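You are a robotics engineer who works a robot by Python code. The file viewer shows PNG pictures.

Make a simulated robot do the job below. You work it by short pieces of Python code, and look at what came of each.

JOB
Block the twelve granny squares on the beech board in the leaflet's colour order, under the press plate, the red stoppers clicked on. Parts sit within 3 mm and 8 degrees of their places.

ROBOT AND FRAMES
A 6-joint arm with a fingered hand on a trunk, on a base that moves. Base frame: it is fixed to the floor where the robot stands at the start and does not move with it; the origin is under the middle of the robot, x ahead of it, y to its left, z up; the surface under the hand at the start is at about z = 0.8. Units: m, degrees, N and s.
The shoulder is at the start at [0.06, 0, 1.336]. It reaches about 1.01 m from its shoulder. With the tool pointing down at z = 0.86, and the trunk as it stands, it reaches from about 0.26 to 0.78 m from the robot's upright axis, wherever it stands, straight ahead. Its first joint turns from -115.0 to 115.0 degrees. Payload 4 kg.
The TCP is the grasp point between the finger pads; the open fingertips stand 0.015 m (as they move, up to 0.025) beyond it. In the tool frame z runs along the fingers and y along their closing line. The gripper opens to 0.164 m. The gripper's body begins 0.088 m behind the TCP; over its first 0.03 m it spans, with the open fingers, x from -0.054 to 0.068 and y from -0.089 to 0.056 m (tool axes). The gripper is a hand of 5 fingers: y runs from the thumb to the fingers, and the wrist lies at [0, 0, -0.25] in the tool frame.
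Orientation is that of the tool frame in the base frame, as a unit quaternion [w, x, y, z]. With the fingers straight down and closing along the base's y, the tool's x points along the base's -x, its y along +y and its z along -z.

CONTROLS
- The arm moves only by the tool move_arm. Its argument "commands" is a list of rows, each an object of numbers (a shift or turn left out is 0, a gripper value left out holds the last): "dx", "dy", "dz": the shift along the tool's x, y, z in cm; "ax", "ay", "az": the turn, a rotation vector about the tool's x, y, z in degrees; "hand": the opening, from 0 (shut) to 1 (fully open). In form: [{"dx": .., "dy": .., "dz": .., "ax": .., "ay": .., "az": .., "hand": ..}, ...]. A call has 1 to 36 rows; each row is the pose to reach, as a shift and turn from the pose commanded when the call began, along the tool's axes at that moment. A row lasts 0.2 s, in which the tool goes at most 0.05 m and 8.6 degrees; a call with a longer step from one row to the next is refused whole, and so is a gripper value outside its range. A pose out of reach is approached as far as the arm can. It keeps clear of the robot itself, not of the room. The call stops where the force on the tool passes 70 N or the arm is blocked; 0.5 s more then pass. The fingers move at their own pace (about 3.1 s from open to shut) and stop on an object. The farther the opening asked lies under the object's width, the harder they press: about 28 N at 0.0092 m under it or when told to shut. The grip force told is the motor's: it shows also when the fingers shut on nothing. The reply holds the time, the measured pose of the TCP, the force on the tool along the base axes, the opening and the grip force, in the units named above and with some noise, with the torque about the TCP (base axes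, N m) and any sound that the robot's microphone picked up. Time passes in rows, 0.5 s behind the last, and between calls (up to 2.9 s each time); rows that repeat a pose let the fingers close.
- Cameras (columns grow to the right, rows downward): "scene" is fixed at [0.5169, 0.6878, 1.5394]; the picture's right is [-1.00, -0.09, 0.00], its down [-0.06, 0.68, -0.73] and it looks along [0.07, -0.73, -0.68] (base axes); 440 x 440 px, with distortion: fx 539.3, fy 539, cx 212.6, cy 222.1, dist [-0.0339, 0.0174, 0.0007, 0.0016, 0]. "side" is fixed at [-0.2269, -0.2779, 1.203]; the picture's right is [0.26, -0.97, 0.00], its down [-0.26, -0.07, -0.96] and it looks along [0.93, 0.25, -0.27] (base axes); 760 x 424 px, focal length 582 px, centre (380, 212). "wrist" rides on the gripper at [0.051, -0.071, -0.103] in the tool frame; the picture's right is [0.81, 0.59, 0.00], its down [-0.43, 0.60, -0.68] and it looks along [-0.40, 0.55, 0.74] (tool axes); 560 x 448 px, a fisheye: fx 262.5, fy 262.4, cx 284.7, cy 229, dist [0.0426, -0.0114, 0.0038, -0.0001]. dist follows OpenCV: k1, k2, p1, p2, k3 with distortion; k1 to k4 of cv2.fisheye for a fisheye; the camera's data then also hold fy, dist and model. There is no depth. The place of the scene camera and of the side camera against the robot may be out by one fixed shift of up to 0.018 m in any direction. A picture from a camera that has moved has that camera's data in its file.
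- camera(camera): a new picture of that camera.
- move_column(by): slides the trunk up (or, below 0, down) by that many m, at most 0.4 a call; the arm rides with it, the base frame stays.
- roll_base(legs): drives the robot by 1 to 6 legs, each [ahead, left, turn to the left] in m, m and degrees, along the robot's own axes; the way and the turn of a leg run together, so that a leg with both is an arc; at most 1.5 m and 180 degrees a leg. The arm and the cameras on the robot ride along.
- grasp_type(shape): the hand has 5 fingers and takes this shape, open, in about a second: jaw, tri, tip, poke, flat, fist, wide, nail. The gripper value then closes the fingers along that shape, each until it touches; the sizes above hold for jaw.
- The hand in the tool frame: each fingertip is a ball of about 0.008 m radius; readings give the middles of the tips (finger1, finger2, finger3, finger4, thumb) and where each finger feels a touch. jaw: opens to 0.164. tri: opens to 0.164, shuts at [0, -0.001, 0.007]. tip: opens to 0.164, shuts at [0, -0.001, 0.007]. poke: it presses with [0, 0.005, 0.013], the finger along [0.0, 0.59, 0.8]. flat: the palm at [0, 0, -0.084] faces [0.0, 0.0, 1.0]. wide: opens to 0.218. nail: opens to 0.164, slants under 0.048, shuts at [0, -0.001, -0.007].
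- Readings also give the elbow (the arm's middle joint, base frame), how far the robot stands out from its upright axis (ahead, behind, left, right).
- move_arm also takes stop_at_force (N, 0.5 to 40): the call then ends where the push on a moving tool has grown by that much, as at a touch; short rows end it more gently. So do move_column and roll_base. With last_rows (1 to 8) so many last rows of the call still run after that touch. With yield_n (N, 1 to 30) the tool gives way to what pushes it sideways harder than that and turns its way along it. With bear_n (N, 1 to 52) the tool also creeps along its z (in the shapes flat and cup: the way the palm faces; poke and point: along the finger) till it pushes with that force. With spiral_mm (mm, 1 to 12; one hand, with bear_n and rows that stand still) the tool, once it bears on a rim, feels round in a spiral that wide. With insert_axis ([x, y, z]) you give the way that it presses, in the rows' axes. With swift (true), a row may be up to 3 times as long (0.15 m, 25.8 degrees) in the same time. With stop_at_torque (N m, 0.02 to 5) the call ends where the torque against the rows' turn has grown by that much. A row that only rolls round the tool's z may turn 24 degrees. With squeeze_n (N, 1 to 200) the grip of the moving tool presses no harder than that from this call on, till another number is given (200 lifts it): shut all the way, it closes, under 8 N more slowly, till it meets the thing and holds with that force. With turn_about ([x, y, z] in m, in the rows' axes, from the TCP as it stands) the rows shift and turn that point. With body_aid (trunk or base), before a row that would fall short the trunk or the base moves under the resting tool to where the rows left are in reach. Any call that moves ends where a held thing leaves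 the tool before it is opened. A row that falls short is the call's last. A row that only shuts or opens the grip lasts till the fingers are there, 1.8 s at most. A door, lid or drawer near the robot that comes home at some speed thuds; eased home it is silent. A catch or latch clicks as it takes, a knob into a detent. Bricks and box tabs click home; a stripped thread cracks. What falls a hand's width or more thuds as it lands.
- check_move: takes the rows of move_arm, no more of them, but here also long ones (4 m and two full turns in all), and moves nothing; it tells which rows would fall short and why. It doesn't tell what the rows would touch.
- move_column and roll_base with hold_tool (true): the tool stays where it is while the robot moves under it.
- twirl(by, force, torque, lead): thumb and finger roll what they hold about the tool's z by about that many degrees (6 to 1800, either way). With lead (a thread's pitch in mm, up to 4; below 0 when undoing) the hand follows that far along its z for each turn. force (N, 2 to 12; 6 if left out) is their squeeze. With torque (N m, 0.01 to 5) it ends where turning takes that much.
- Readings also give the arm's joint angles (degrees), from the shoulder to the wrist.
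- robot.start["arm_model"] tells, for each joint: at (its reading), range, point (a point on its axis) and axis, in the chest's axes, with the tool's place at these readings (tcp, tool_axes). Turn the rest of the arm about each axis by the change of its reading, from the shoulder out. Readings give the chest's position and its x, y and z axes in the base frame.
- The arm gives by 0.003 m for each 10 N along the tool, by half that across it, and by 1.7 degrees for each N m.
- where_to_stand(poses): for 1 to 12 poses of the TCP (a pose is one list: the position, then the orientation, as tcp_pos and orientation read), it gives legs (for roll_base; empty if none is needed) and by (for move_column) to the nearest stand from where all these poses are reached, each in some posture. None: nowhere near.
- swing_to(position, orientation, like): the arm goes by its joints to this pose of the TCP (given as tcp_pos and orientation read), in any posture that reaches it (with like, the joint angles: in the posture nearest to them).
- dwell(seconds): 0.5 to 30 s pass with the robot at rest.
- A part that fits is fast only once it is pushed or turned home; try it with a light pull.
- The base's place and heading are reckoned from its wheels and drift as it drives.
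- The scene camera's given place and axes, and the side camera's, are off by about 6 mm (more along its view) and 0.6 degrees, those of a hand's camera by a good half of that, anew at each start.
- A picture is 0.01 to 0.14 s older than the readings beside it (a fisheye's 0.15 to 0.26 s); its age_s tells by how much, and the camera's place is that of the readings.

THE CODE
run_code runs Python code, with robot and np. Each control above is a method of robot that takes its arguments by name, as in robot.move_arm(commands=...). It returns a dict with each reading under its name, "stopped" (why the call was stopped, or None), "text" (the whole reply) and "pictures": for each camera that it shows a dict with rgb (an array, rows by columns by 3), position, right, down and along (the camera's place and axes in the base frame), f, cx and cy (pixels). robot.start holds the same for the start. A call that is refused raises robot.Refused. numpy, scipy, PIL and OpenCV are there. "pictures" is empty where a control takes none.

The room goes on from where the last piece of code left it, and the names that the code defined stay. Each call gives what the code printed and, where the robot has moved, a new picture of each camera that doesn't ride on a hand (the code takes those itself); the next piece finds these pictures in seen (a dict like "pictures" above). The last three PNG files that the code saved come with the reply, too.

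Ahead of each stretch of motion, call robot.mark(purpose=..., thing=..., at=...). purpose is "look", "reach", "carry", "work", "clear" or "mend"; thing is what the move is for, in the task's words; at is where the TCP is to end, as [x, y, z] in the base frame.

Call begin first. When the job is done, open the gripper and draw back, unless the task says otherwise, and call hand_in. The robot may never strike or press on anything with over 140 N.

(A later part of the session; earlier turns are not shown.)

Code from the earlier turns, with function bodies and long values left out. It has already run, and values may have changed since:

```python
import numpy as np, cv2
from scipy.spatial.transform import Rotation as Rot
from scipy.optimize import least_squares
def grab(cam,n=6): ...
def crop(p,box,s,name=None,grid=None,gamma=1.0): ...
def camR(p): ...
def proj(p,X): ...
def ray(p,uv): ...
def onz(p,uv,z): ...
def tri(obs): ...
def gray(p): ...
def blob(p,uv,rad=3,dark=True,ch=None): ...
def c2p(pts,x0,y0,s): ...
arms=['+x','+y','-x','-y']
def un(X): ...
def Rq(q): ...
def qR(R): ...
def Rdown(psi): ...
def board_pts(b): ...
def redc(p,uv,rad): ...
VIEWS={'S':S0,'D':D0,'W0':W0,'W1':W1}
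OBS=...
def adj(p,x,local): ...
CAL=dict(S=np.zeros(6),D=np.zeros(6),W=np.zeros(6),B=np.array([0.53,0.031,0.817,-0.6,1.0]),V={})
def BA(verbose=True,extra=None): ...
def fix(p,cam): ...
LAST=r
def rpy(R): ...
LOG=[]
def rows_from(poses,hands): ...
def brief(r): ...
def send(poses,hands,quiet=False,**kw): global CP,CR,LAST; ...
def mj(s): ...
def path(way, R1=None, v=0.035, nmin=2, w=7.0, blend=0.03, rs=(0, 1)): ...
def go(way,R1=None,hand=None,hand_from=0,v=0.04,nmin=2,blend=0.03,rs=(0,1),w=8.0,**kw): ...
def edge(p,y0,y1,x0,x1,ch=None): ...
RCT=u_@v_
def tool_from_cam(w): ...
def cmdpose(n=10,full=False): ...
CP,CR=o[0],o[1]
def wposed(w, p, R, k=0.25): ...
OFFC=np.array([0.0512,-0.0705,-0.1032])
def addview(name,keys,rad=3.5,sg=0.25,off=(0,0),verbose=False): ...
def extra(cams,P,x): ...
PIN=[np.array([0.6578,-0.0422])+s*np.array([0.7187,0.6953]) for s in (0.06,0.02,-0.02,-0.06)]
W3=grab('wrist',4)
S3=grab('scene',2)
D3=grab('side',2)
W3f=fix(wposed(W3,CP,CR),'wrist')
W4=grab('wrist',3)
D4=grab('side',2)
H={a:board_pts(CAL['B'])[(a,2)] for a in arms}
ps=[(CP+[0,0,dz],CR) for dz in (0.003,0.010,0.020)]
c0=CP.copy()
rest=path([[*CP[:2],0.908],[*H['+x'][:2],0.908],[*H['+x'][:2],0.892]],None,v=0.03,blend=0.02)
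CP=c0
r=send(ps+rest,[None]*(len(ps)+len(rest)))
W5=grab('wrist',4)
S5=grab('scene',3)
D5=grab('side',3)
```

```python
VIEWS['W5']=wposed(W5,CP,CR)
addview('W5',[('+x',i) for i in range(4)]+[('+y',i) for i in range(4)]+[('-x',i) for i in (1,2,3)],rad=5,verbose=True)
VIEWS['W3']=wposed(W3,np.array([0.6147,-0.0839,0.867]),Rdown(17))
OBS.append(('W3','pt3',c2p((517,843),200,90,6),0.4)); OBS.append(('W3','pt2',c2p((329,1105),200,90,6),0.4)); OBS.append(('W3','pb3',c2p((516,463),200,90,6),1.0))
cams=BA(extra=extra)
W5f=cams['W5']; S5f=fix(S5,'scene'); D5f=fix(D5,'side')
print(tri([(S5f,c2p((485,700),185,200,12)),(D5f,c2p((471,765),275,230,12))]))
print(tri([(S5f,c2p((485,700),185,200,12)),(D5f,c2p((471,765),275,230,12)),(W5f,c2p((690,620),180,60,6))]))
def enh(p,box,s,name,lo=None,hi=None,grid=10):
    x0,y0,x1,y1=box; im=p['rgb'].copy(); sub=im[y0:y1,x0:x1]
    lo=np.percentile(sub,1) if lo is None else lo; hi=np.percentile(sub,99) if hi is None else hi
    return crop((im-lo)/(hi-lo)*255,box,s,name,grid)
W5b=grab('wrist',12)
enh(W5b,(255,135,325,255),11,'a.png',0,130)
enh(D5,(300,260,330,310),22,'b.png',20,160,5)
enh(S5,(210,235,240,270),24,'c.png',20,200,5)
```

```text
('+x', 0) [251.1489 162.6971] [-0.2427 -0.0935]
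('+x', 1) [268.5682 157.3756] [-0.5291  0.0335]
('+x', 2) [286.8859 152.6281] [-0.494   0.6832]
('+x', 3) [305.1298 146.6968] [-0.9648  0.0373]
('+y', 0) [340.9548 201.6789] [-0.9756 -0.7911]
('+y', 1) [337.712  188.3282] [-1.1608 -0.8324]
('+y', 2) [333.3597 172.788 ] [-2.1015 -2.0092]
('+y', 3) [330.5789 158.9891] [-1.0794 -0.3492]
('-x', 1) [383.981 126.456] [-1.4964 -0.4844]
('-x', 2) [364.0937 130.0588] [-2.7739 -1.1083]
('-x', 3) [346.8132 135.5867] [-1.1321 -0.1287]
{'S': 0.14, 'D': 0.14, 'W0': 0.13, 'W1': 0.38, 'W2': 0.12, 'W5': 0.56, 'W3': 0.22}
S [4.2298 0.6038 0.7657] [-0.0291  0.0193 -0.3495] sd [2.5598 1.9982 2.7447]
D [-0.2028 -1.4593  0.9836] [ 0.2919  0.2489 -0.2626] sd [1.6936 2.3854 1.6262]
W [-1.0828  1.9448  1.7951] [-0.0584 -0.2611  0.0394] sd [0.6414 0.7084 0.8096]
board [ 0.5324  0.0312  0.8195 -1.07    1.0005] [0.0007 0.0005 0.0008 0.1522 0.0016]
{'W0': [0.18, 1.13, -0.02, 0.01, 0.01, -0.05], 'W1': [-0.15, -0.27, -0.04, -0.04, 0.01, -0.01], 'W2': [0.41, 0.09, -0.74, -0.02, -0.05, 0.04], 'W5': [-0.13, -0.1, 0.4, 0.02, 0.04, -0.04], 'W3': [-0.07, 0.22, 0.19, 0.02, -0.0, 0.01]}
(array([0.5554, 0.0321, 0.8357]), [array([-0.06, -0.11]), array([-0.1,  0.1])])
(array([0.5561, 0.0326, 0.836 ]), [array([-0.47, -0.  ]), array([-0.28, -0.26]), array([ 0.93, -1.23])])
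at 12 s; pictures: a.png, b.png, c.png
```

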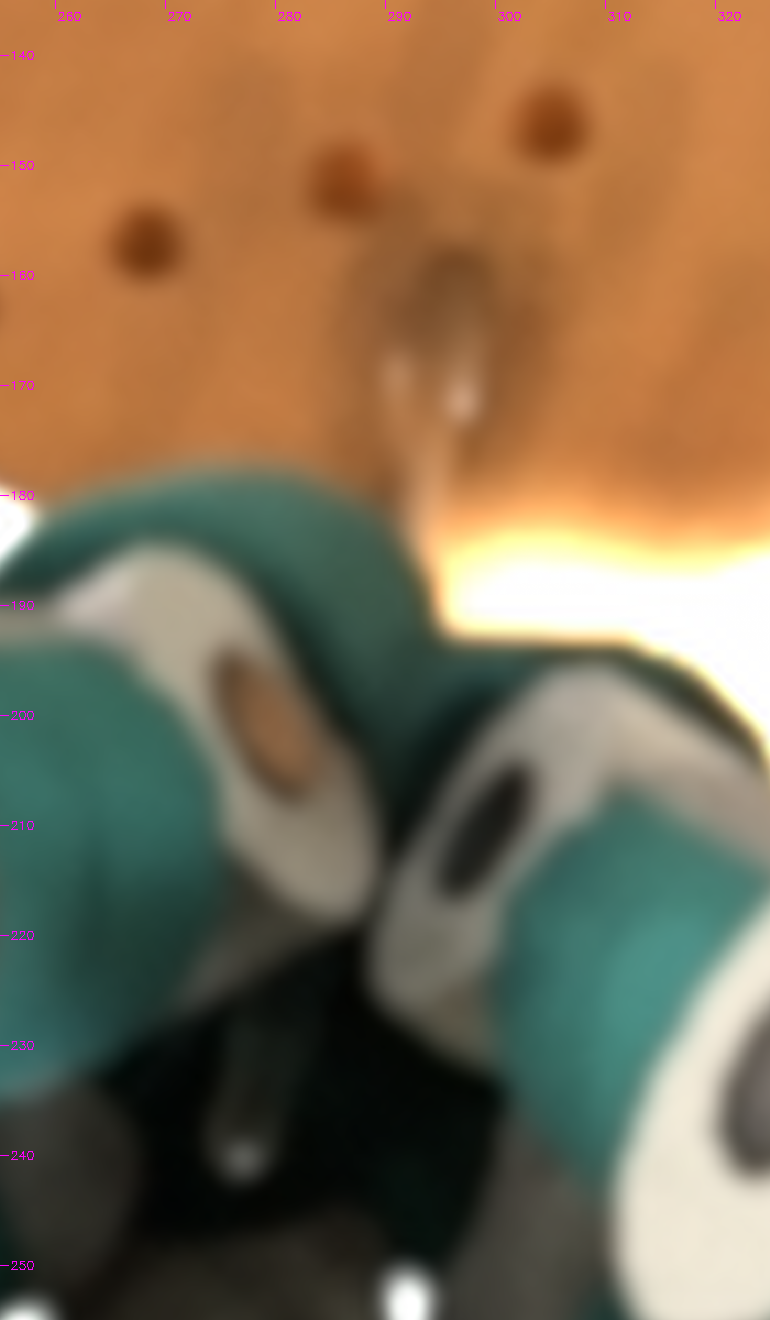

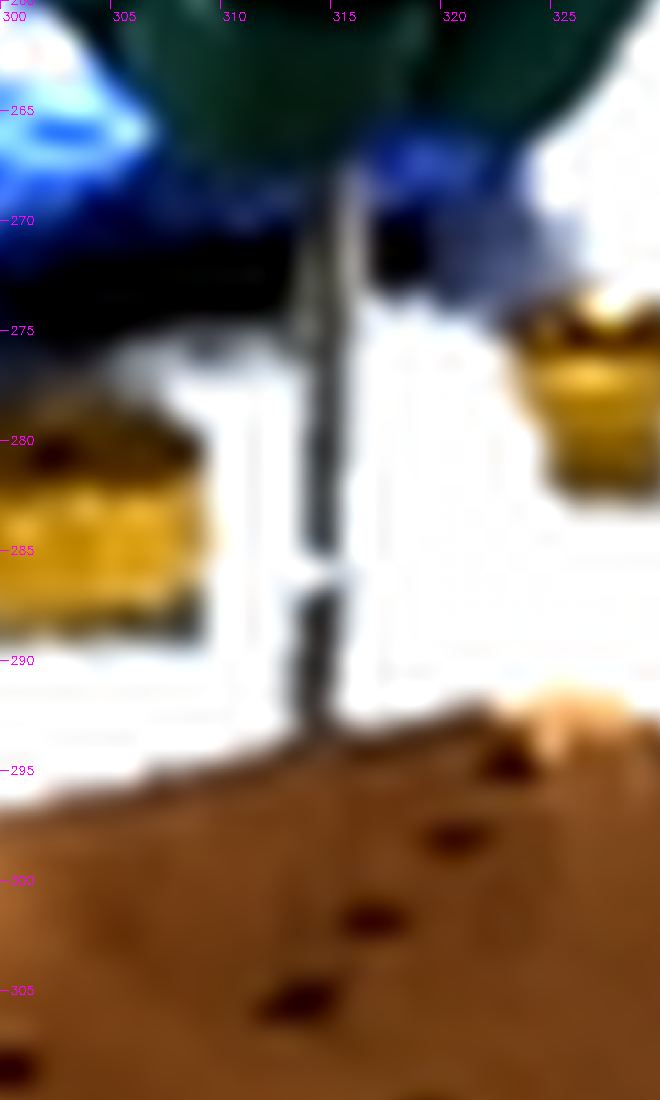

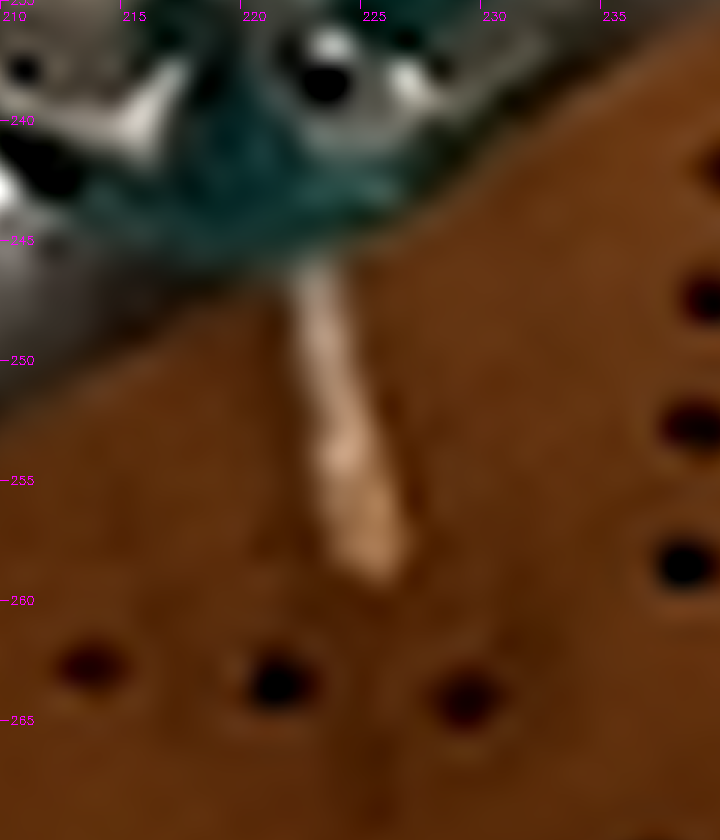

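```python
OBS[:]=[o for o in OBS if not (o[0]=='W5' and o[1] in [('+y',2),('-x',2),('+x',2)])]
cams=BA(extra=extra)
W5f=cams['W5']; S5f=fix(S5,'scene'); D5f=fix(D5,'side')
H={a:board_pts(CAL['B'])[(a,2)] for a in arms}; print(H)
def linefit(pts_obs,line_obs,x0,L=0.0695):
    # x: bottom xyz, lean x, lean y
    def ends(x): d=np.array([x[3],x[4],1]); d/=np.linalg.norm(d); return x[:3],x[:3]+L*d
    def f(x):
        b,t=ends(x); res=[]
        for p,which,uv,sg in pts_obs: res+=list((proj(p,b if which=='b' else t)[0]-uv)/sg)
        for p,uv,sg in line_obs:
            q=proj(p,[b,t]); d=q[1]-q[0]; n=np.array([-d[1],d[0]])/np.linalg.norm(d); res.append((np.array(uv)-q[0])@n/sg)
        return np.array(res)
    s=least_squares(f,x0,x_scale=[.001,.001,.001,.02,.02]); return ends(s.x),np.round(s.fun,1)
(b,t_),e=linefit([(S5f,'b',(225.5,258.0),0.5),(D5f,'b',(314.15,293.3),np.array([0.2,1.0])),(W5f,'b',(296,161.5),1.5),(W5f,'t',(277,240.3),0.5)],
 [(S5f,(223.3,247.5),0.25),(S5f,(224.3,253),0.25),(D5f,(314.9,272),0.25),(D5f,(314.65,281),0.2),(D5f,(314.25,290),0.2)],np.array([0.5556,0.0323,0.8357,0.1,0]))
d=(t_-b)/np.linalg.norm(t_-b); print(b,t_,d,np.degrees(np.arccos(d[2])),e)
print('tool frame',CR.T@(b-CP),CR.T@(t_-CP))
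```

```text
{'S': 0.14, 'D': 0.14, 'W0': 0.13, 'W1': 0.38, 'W2': 0.12, 'W5': 0.19, 'W3': 0.22}
S [4.0765 0.2675 0.5758] [-0.0264  0.0181 -0.3362] sd [2.5443 1.9937 2.7434]
D [ 0.1582 -1.6484  0.7748] [ 0.2975  0.2432 -0.2458] sd [1.6912 2.3669 1.6248]
W [-1.1221  1.8628  1.9569] [-0.0709 -0.2468  0.0096] sd [0.6394 0.7046 0.807 ]
board [ 0.5324  0.0311  0.8196 -1.0688  1.0003] [0.0007 0.0005 0.0008 0.151  0.0016]
{'W0': [0.24, 1.15, -0.02, 0.01, 0.01, -0.07], 'W1': [-0.16, -0.28, -0.0, -0.03, 0.01, -0.02], 'W2': [0.38, 0.09, -0.62, -0.02, -0.04, 0.03], 'W5': [-0.11, -0.09, 0.26, 0.02, 0.02, -0.02], 'W3': [-0.07, 0.24, 0.21, 0.02, -0.0, 0.01]}
{'+x': array([0.5621, 0.0306, 0.8196]), '+y': array([0.5329, 0.0608, 0.8196]), '-x': array([0.5027, 0.0317, 0.8196]), '-y': array([0.5318, 0.0014, 0.8196])}
[0.5553 0.0317 0.8383] [0.5682 0.0327 0.9066] [0.1858 0.0144 0.9825] 10.74184176771702 [-0.1 -1.8  0.6 -0.9  0.6  0.5 -0.1 -0.7  1.  -0.5  1.1  0.9 -0.3]
tool frame [0.0055 0.0036 0.0537] [-0.0072  0.0007 -0.0146]
at 12 s; pictures: none, as the robot has not moved
```

```python
def upright(d):
    ax=np.cross(d,[0,0,1]); s=np.linalg.norm(ax); return Rot.from_rotvec(ax/s*np.arcsin(s)).as_matrix() if s>1e-9 else np.eye(3)
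bt=CR.T@(b-d*0.001-CP)
R1=upright(d)@CR; p1=np.array([*H['+x'][:2],0.8196+0.005])-R1@bt
r=go([p1],R1,nmin=5)
print(r['fingertips'])
W6=grab('wrist',8); S6=grab('scene',3); D6=grab('side',3)
enh(W6,(255,135,325,255),11,'a.png',0,150)
enh(D6,(300,260,335,310),22,'b.png',10,160,5)
enh(S6,(207,235,240,270),24,'c.png',20,200,5)
```

```text
stopped: None | time: 13.3 | tcp_pos: [0.5607, 0.0286, 0.8901] | orientation: [0.014, -0.148, 0.989, -0.003] | force: [-0.3, 0.4, 0.1] | torque: [-0.03, 0.03, -0.03] | width: 0.0 | finger_force: 28.4 | out of reach, approached as far as the arm can: row 3 (row 3: joint 6 at its end (1 is at the shoulder); short by 0.006 m and 5.0 degrees) | joints allow a turn about the tool's z of: [360.0, -30.0]
   cmd [0.5583 0.028  0.8795] [ -2.3654 -10.4812  17.217 ]
[[0.0019, 0.0057, 0.0062], [-0.0071, 0.0071, 0.0067], [-0.0101, 0.0008, 0.0085], [-0.0064, -0.0045, 0.0085], [0.0006, -0.0056, 0.0066]]
at 13 s; pictures: scene, side, a.png, b.png, c.png
```

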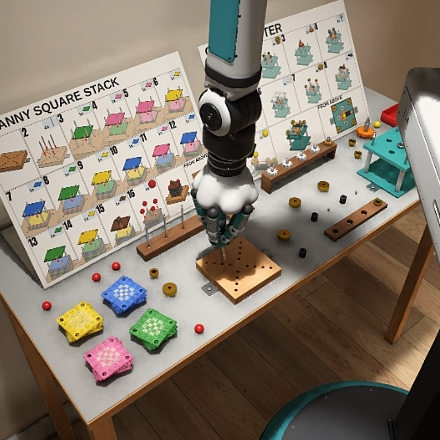

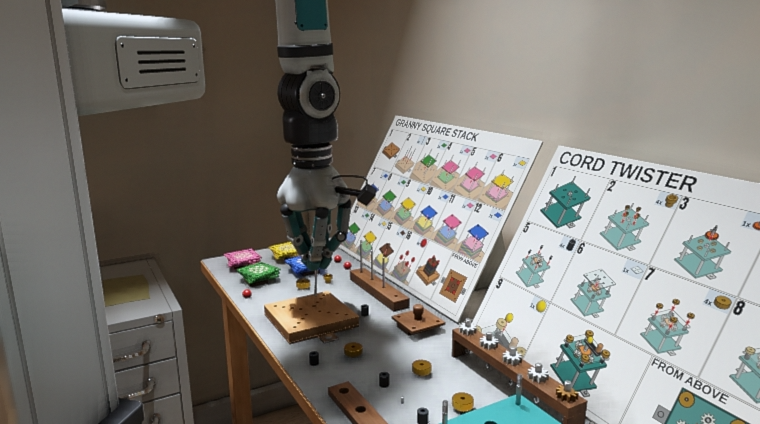

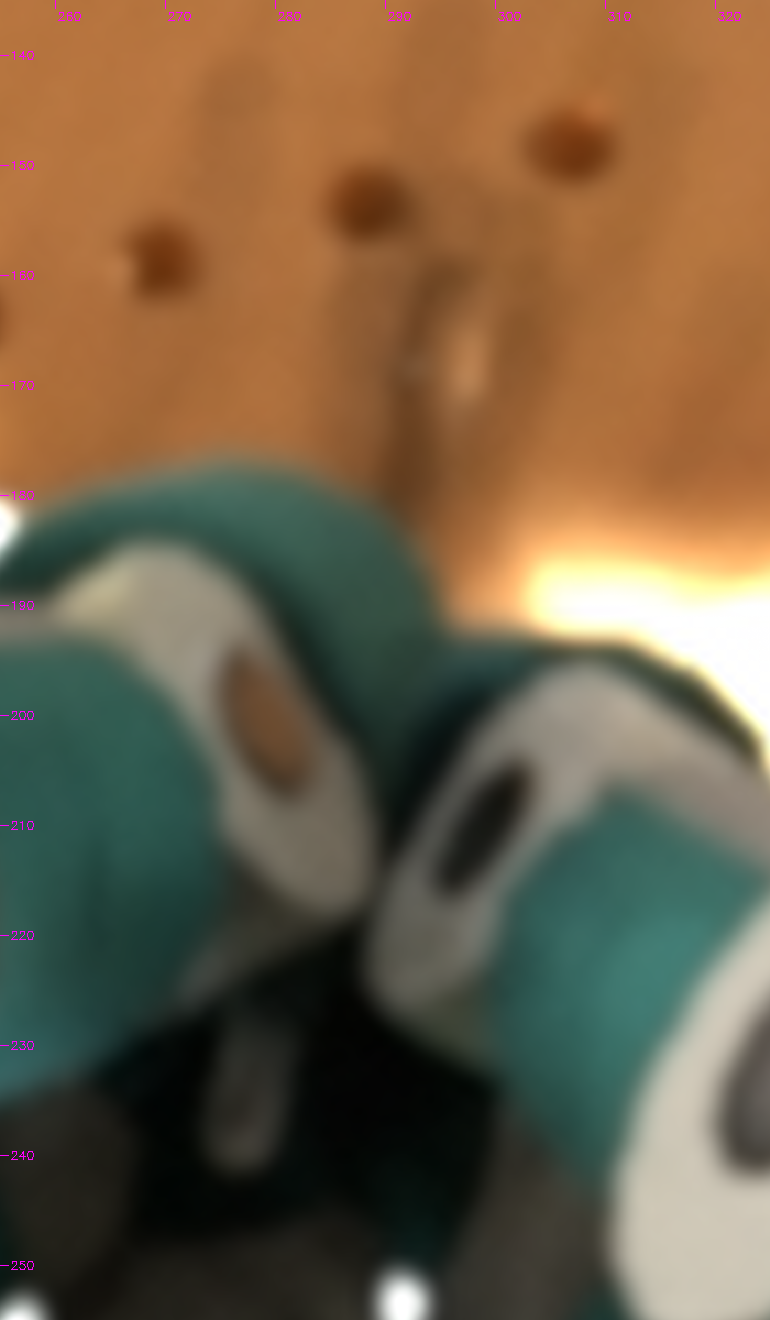

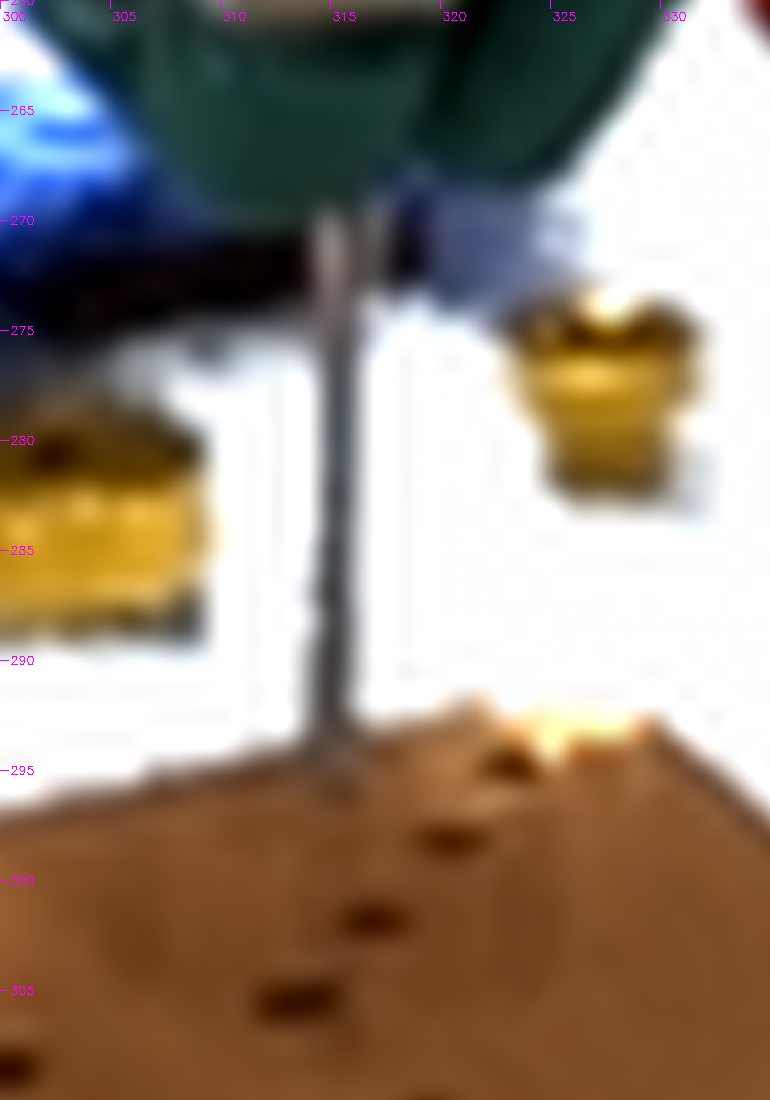

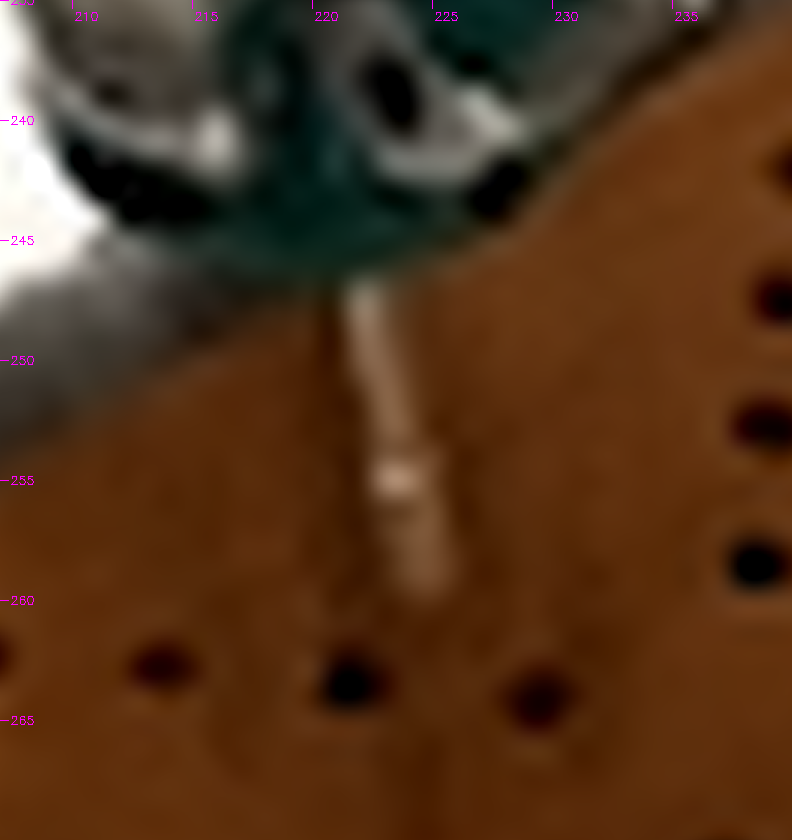

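```python
print(LAST['text'])
CP,CR,e=cmdpose(12); print(CP,rpy(CR),e)
c=robot.check_move(commands=rows_from([(p1,R1)],[None])); print(c['text'])
def arm2(p,zs,base=np.array([0.1742+0.0587,0.165])):
    r_=np.linalg.norm(np.array(p[:2])-base); dz=p[2]+0.25-zs; L1=np.linalg.norm([0.1677,0.1405,0.2794]); L2=np.linalg.norm([0.1762,0.1474,0.3348]); d=np.hypot(r_,dz)
    a=np.arctan2(dz,r_); b2=np.arccos((L2**2+d**2-L1**2)/(2*L2*d)); el=np.degrees(np.arccos((L1**2+L2**2-d*d)/(2*L1*L2)))
    return round(90-np.degrees(b2-a)-5.6,1), round(119.3+(72.5-el),1)
for zs in (1.336,1.25,1.2,1.15):
    print(zs,[arm2(p,zs) for p in [(0.5616,0.03,0.892),(0.5,0.03,0.868),(0.532,0.031,0.83),(0.532,0.031,0.92),(0.66,0.18,0.83),(0.85,0.143,0.815),(0.588,0.166,0.815)]])
```

```text
time: 13.3
tcp_pos: [0.5607, 0.0286, 0.8901]
orientation: [0.014, -0.148, 0.989, -0.003]
force: [-0.3, 0.4, 0.1]
torque: [-0.03, 0.03, -0.03]
width: 0.0
finger_force: 28.4
shape: jaw
fingertips: [[0.0019, 0.0057, 0.0062], [-0.0071, 0.0071, 0.0067], [-0.0101, 0.0008, 0.0085], [-0.0064, -0.0045, 0.0085], [0.0006, -0.0056, 0.0066]]
joint angles: [23.0, 48.1, 0.0, 128.8, 18.2, 1.7, -148.1]
elbow: [0.496, 0.0536, 1.5423]
out of reach, approached as far as the arm can: row 3 (row 3: joint 6 at its end (1 is at the shoulder); short by 0.006 m and 5.0 degrees)
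joints allow a turn about the tool's z of: [360.0, -30.0]
trunk travel left (down, up): [-0.864, 0.126]
robot x, y, heading: [0.1699, 0.1641, 0.0]
stands out: [0.446, 0.331, 0.32, 0.308]
chest position: [0.1741, 0.1654, 1.3361]
chest axes: [[1.0, 0.0004, -0.0013], [-0.0004, 1.0, -0.0001], [0.0013, 0.0001, 1.0]]
[0.5617 0.0289 0.8897] [-0.6146 -2.08   16.9968] 0.0002692462770707866
would fall short: row 1 (row 1: joint 6 at its end (1 is at the shoulder); short by 0.011 m and 9.0 degrees; another posture of the arm reaches the last pose; with body_aid the robot looks for a place from which the rows are in reach)
fingertips at the last pose, as now bent (base frame): [[0.556, 0.033, 0.873], [0.564, 0.037, 0.875], [0.569, 0.032, 0.873], [0.567, 0.025, 0.872], [0.561, 0.022, 0.873]]
1.336 [(np.float64(3.9), np.float64(127.9)), (np.float64(-5.8), np.float64(134.0)), (np.float64(-4.7), np.float64(125.9)), (np.float64(3.2), np.float64(134.5)), (np.float64(8.7), np.float64(110.3)), (np.float64(35.1), np.float64(67.1)), (np.float64(-1.8), np.float64(120.3))]
1.25 [(np.float64(13.4), np.float64(133.8)), (np.float64(3.9), np.float64(141.4)), (np.float64(2.8), np.float64(134.2)), (np.float64(14.6), np.float64(139.7)), (np.float64(14.8), np.float64(117.8)), (np.float64(38.0), np.float64(76.2)), (np.float64(4.7), np.float64(128.7))]
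1.2 [(np.float64(20.3), np.float64(135.8)), (np.float64(11.5), np.float64(144.2)), (np.float64(8.8), np.float64(137.7)), (np.float64(22.6), np.float64(141.1)), (np.float64(19.6), np.float64(120.8)), (np.float64(40.7), np.float64(79.6)), (np.float64(10.0), np.float64(132.3))]
1.15 [(np.float64(28.0), np.float64(136.6)), (np.float64(20.3), np.float64(145.8)), (np.float64(16.1), np.float64(140.1)), (np.float64(31.3), np.float64(141.2)), (np.float64(25.2), np.float64(122.8)), (np.float64(44.2), np.float64(82.0)), (np.float64(16.5), np.float64(134.9))]
at 13 s; pictures: scene, side
```

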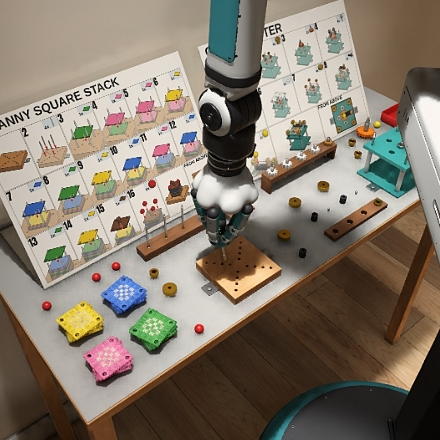

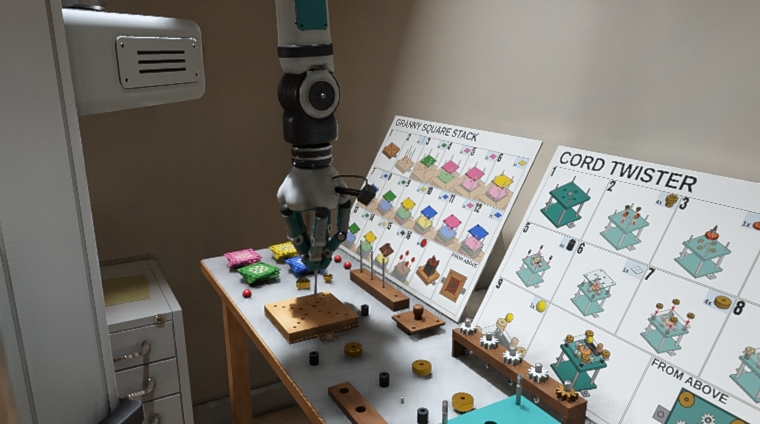

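```python
robot.mark(purpose='mend',thing='first pin: make room for the wrist',at=[float(x) for x in CP])
r=robot.move_column(by=-0.17,hold_tool=True); LAST=r; print(brief(r),r['joint angles'])
r=robot.roll_base(legs=[[-0.05,0,0]],hold_tool=True); LAST=r; print(r['text'])
CP,CR,e=cmdpose(14); print(CP,rpy(CR),e)
W7=grab('wrist',8); S7=grab('scene',3); D7=grab('side',3)
print(tool_from_cam(W7)[0],rpy(tool_from_cam(W7)[1]))
crop(W7,(180,20,460,280),5,'a.png',20)
enh(D7,(300,260,335,310),22,'b.png',10,160,5)
enh(S7,(207,235,240,270),24,'c.png',20,200,5)
```

```text
stopped: None | time: 16.6 | tcp_pos: [0.5606, 0.029, 0.8897] | orientation: [0.016, -0.145, 0.989, -0.001] | force: [0.7, -0.1, -0.6] | torque: [0.03, 0.01, 0.01] | width: 0.0 | finger_force: 27.3 [23.3, 17.5, 0.0, 137.5, 2.4, 23.3, -132.2]
time: 18.4
tcp_pos: [0.5618, 0.0275, 0.8897]
orientation: [0.016, -0.145, 0.989, -0.001]
force: [-0.5, -0.6, -0.1]
torque: [-0.02, 0.01, 0.01]
width: 0.0
finger_force: 28.2
shape: jaw
fingertips: [[0.0023, 0.0067, 0.0056], [-0.0071, 0.0071, 0.0067], [-0.0101, 0.0008, 0.0085], [-0.0064, -0.0045, 0.0085], [0.0006, -0.0056, 0.0066]]
joint angles: [20.4, 22.2, 0.0, 129.4, 1.9, 26.6, -128.9]
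elbow: [0.3399, 0.1058, 1.4758]
trunk travel left (down, up): [-0.694, 0.296]
robot x, y, heading: [0.1222, 0.1676, 0.1]
stands out: [0.496, 0.343, 0.32, 0.308]
chest position: [0.1236, 0.1666, 1.1656]
chest axes: [[1.0, -0.001, -0.0013], [0.001, 1.0, -0.0003], [0.0013, 0.0003, 1.0]]
[0.5622 0.0282 0.8896] [-0.3705 -1.9054 16.7579] 0.0002627786251037337
[0.5639 0.0281 0.8896] [-0.4261 -1.9955 16.5962]
at 18 s; pictures: scene, side, a.png, b.png, c.png
```

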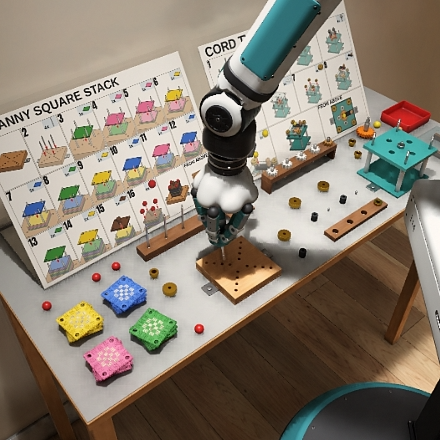

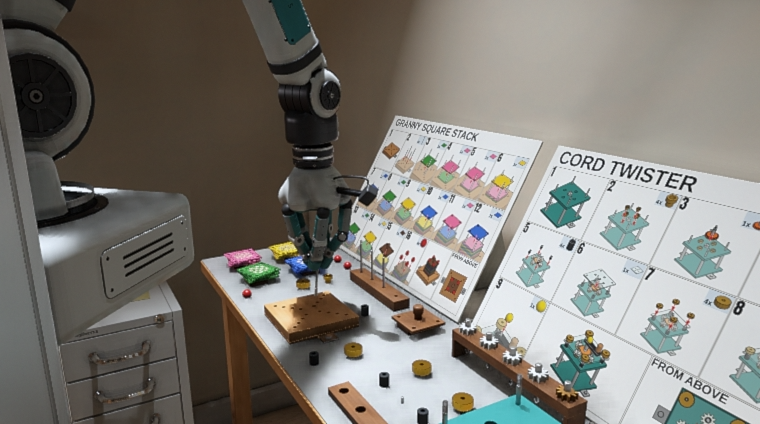

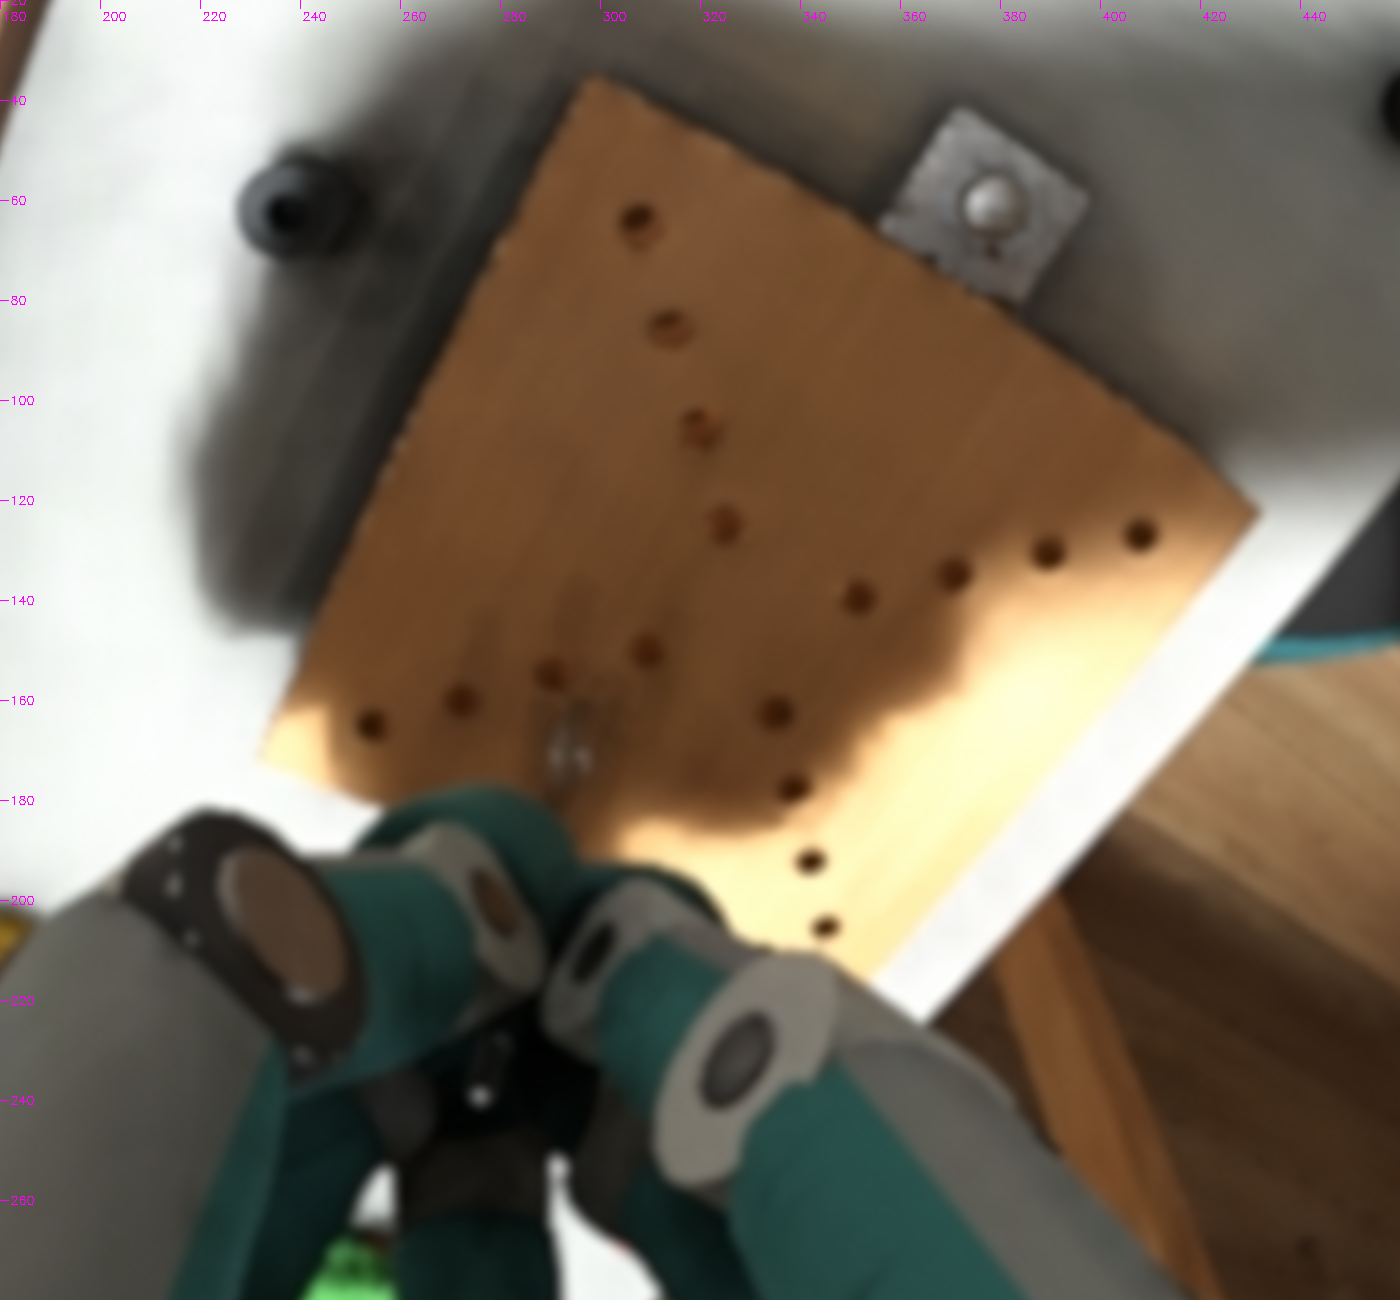

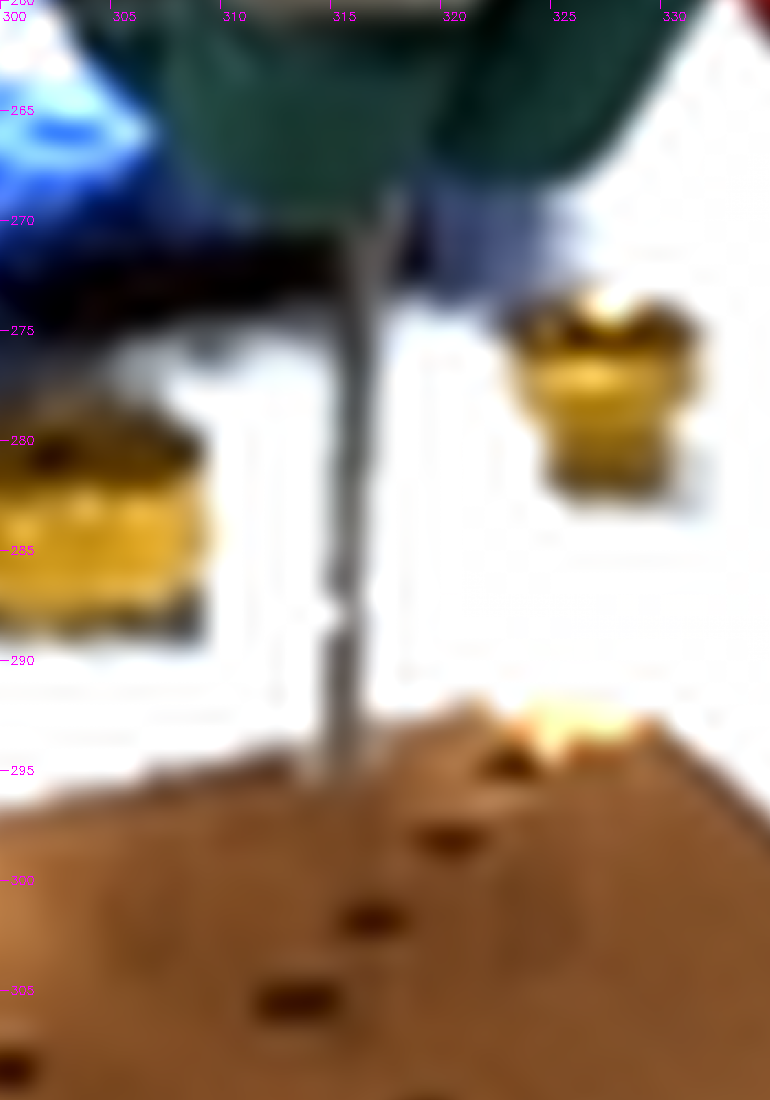

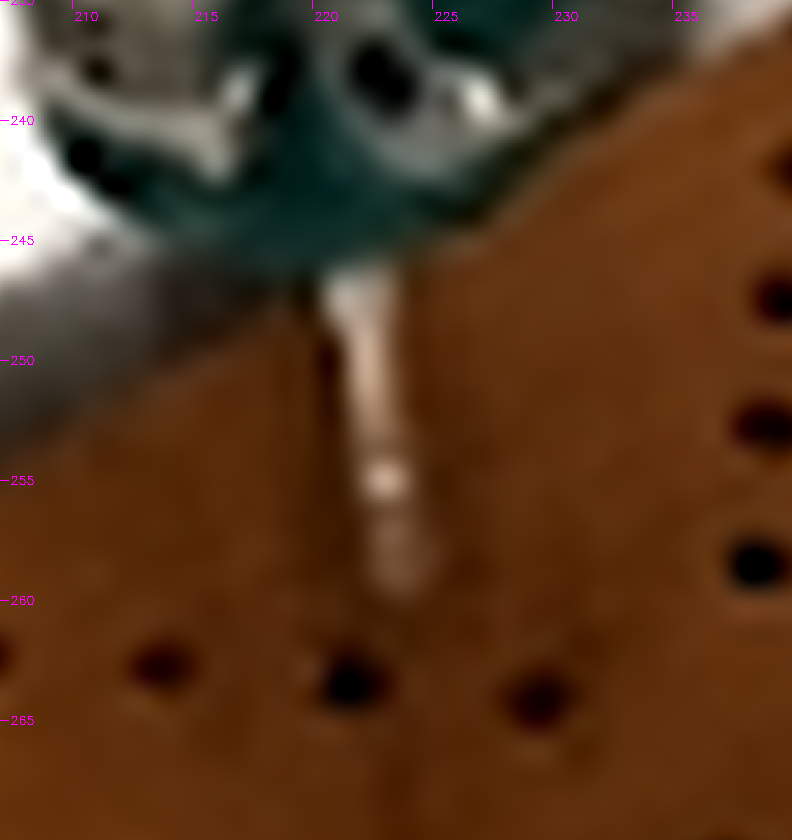

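```python
from scipy import ndimage as ndi
def blob2(p,uv,rad,ch=(0.3,0.7,0)):
    g=np.log(p['rgb'].astype(float)@np.array(ch)+3); u,v=uv; R=int(rad*1.7)+2; x0=int(round(u)); y0=int(round(v))
    if x0-R<0 or y0-R<0 or x0+R>=g.shape[1] or y0+R>=g.shape[0]: return None,0,9
    yy,xx=np.mgrid[y0-R:y0+R+1,x0-R:x0+R+1]; w=g[y0-R:y0+R+1,x0-R:x0+R+1]; m=np.hypot(xx-u,yy-v)<=R
    X,Y,Wv=xx[m],yy[m],w[m]
    def f(x):
        dx=X-x[0]; dy=Y-x[1]; d=np.sqrt((dx*(1+x[8])+dy*x[9])**2+(dy*(1-x[8])+dx*x[9])**2)
        return np.r_[x[4]+x[5]*dx+x[6]*dy-x[3]/(1+np.exp((d-x[2])/abs(x[7])))-Wv,0.3*x[8],0.3*x[9],0.1*(x[7]-0.7),0.05*(x[2]-rad)]
    s=least_squares(f,[u,v,rad,0.5,np.median(Wv),0,0,0.7,0,0]); x=s.x
    return x[:2],x[3],np.std(s.fun)/max(abs(x[3]),1e-3)
def wcam(w,p,R):
    q=dict(w); q['position']=p+R@OFFC; q['right'],q['down'],q['along']=(R@RCT).T; return fix(q,'wrist')
def locate(w,p,R,keys=None,verbose=True,P=None,dia=0.0045):
    P=P or board_pts(CAL['B']); c=wcam(w,p,R); ob=[]
    for k in (keys or P):
        u=proj(c,P[k])[0]; rad=262*dia/2/np.linalg.norm(P[k]-c['position'])
        b,a,q=blob2(w,u,rad)
        if b is not None and a>0.15 and q<0.12 and np.linalg.norm(b-u)<5: ob.append((k,b))
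    def f(x):
        c=wcam(w,p+x[:3],Rot.from_rotvec(x[3:]).as_matrix()@R)
        return np.r_[((proj(c,[P[k] for k,b in ob])-np.array([b for k,b in ob]))/0.25).ravel(),x[:3]/np.array([0.003,0.003,0.0007]),x[3:]/np.radians([0.1,0.1,0.3])]
    s=least_squares(f,np.zeros(6),x_scale=0.001,loss='soft_l1'); x=s.x
    if verbose: print('locate n',len(ob),'dp mm',x[:3]*1000,'rot',np.degrees(x[3:]),'rms px',np.std(s.fun[:-6])*0.25)
    return p+x[:3],Rot.from_rotvec(x[3:]).as_matrix()@R,ob
locate(W5,np.array([0.5616,0.0299,0.892]),Rdown(17));
pw,Rw,ob=locate(W7,CP,CR)
W7f=wcam(W7,pw,Rw); S7f=fix(S7,'scene'); D7f=fix(D7,'side')
(b,t_),e=linefit([(S7f,'b',(223.65,258.9),0.5),(D7f,'b',(315.3,295.2),np.array([0.2,0.6])),(W7f,'b',(294.6,162.5),1.5),(W7f,'t',(276,239.3),0.5)],
 [(S7f,(222.2,250),0.25),(S7f,(223,255),0.25),(D7f,(316.2,276),0.2),(D7f,(315.85,284),0.2),(D7f,(315.5,291),0.2)],np.array([0.5556,0.0323,0.8357,0.1,0]),L=0.071)
d=(t_-b)/np.linalg.norm(t_-b); print(b,t_,d,np.degrees(np.arccos(d[2])),e)
print('tool frame',Rw.T@(b-pw),Rw.T@(t_-pw))
```

```text
locate n 15 dp mm [0.0296 0.0184 0.4038] rot [ 0.0469  0.0035 -0.3079] rms px 0.41135182952182964
locate n 15 dp mm [-0.5947 -0.5112 -0.05  ] rot [ 0.0335  0.0084 -0.1671] rms px 0.4333365845083791
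[0.5585 0.0311 0.833 ] [0.5679 0.0299 0.9034] [ 0.1329 -0.0175  0.991 ] 7.704405717742345 [ 0.  -0.2  0.8 -0.8  0.5  0.5 -0.2 -0.5  0.1 -0.1  1.   0.4 -0.3]
tool frame [0.0039 0.0046 0.0564] [-0.0071  0.0003 -0.0137]
at 18 s; pictures: none, as the robot has not moved
```

```python
OFFP=pw-CP; OFFY=-0.15; P0=CP.copy()
def toworld(p,R):
    Q=Rot.from_euler('z',OFFY,degrees=True).as_matrix(); return Q@(p-P0)+P0+OFFP,Q@R
def sync(n=10):
    global CP,CR
    p,R,e=cmdpose(n); CP,CR=toworld(p,R)
CP,CR=toworld(CP,CR)
def send(poses,hands,quiet=False,**kw):
    global CP,CR,LAST
    rows=rows_from(poses,hands)
    r=robot.move_arm(commands=rows,**kw); LAST=r; LOG.append((rows,kw,r['text']))
    if r['stopped'] or 'out of reach' in r['text'] or any(k in kw for k in ('bear_n','yield_n','spiral_mm')): sync()
    else: CP,CR=np.array(poses[-1][0],float),poses[-1][1]
    if not quiet: print(brief(r)); print('   cmd',CP,rpy(CR))
    return r
bt=CR.T@(b-CP)
R1=upright(d)@CR; p1=np.array([*H['+x'][:2],0.8196+0.003])-R1@bt
print(robot.check_move(commands=rows_from([(p1,R1)],[None]))['text'])
robot.mark(purpose='carry',thing='first pin to the beech board',at=[float(p1[0]),float(p1[1]),float(p1[2]-0.013)])
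r=go([p1],R1,nmin=5)
print(r['fingertips'])
W8=grab('wrist',8); S8=grab('scene',3); D8=grab('side',3)
enh(W8,(255,135,325,255),11,'a.png',0,150)
enh(D8,(300,260,335,310),22,'b.png',10,160,5)
enh(S8,(207,235,240,270),24,'c.png',20,200,5)
pw,Rw,ob=locate(W8,CP,CR)
```

```text
every row is in reach
fingertips at the last pose, as now bent (base frame): [[0.555, 0.035, 0.873], [0.564, 0.037, 0.874], [0.569, 0.032, 0.873], [0.567, 0.025, 0.872], [0.561, 0.023, 0.873]]
stopped: None | time: 19.7 | tcp_pos: [0.557, 0.0296, 0.8787] | orientation: [0.079, -0.146, 0.986, -0.02] | force: [-0.1, -0.5, -0.3] | torque: [-0.01, -0.01, 0.01] | width: 0.0 | finger_force: 27.4 | joints allow a turn about the tool's z of: [310.0, -30.0]
   cmd [0.5577 0.0281 0.8791] [-3.5466 -8.932  16.9084]
[[0.0009, 0.0071, 0.0064], [-0.0071, 0.0071, 0.0067], [-0.0101, 0.0008, 0.0085], [-0.0064, -0.0045, 0.0085], [0.0006, -0.0056, 0.0066]]
locate n 16 dp mm [0.9372 0.3071 0.2708] rot [ 0.051   0.1144 -0.0104] rms px 0.6629395139044271
at 20 s; pictures: scene, side, a.png, b.png, c.png
```

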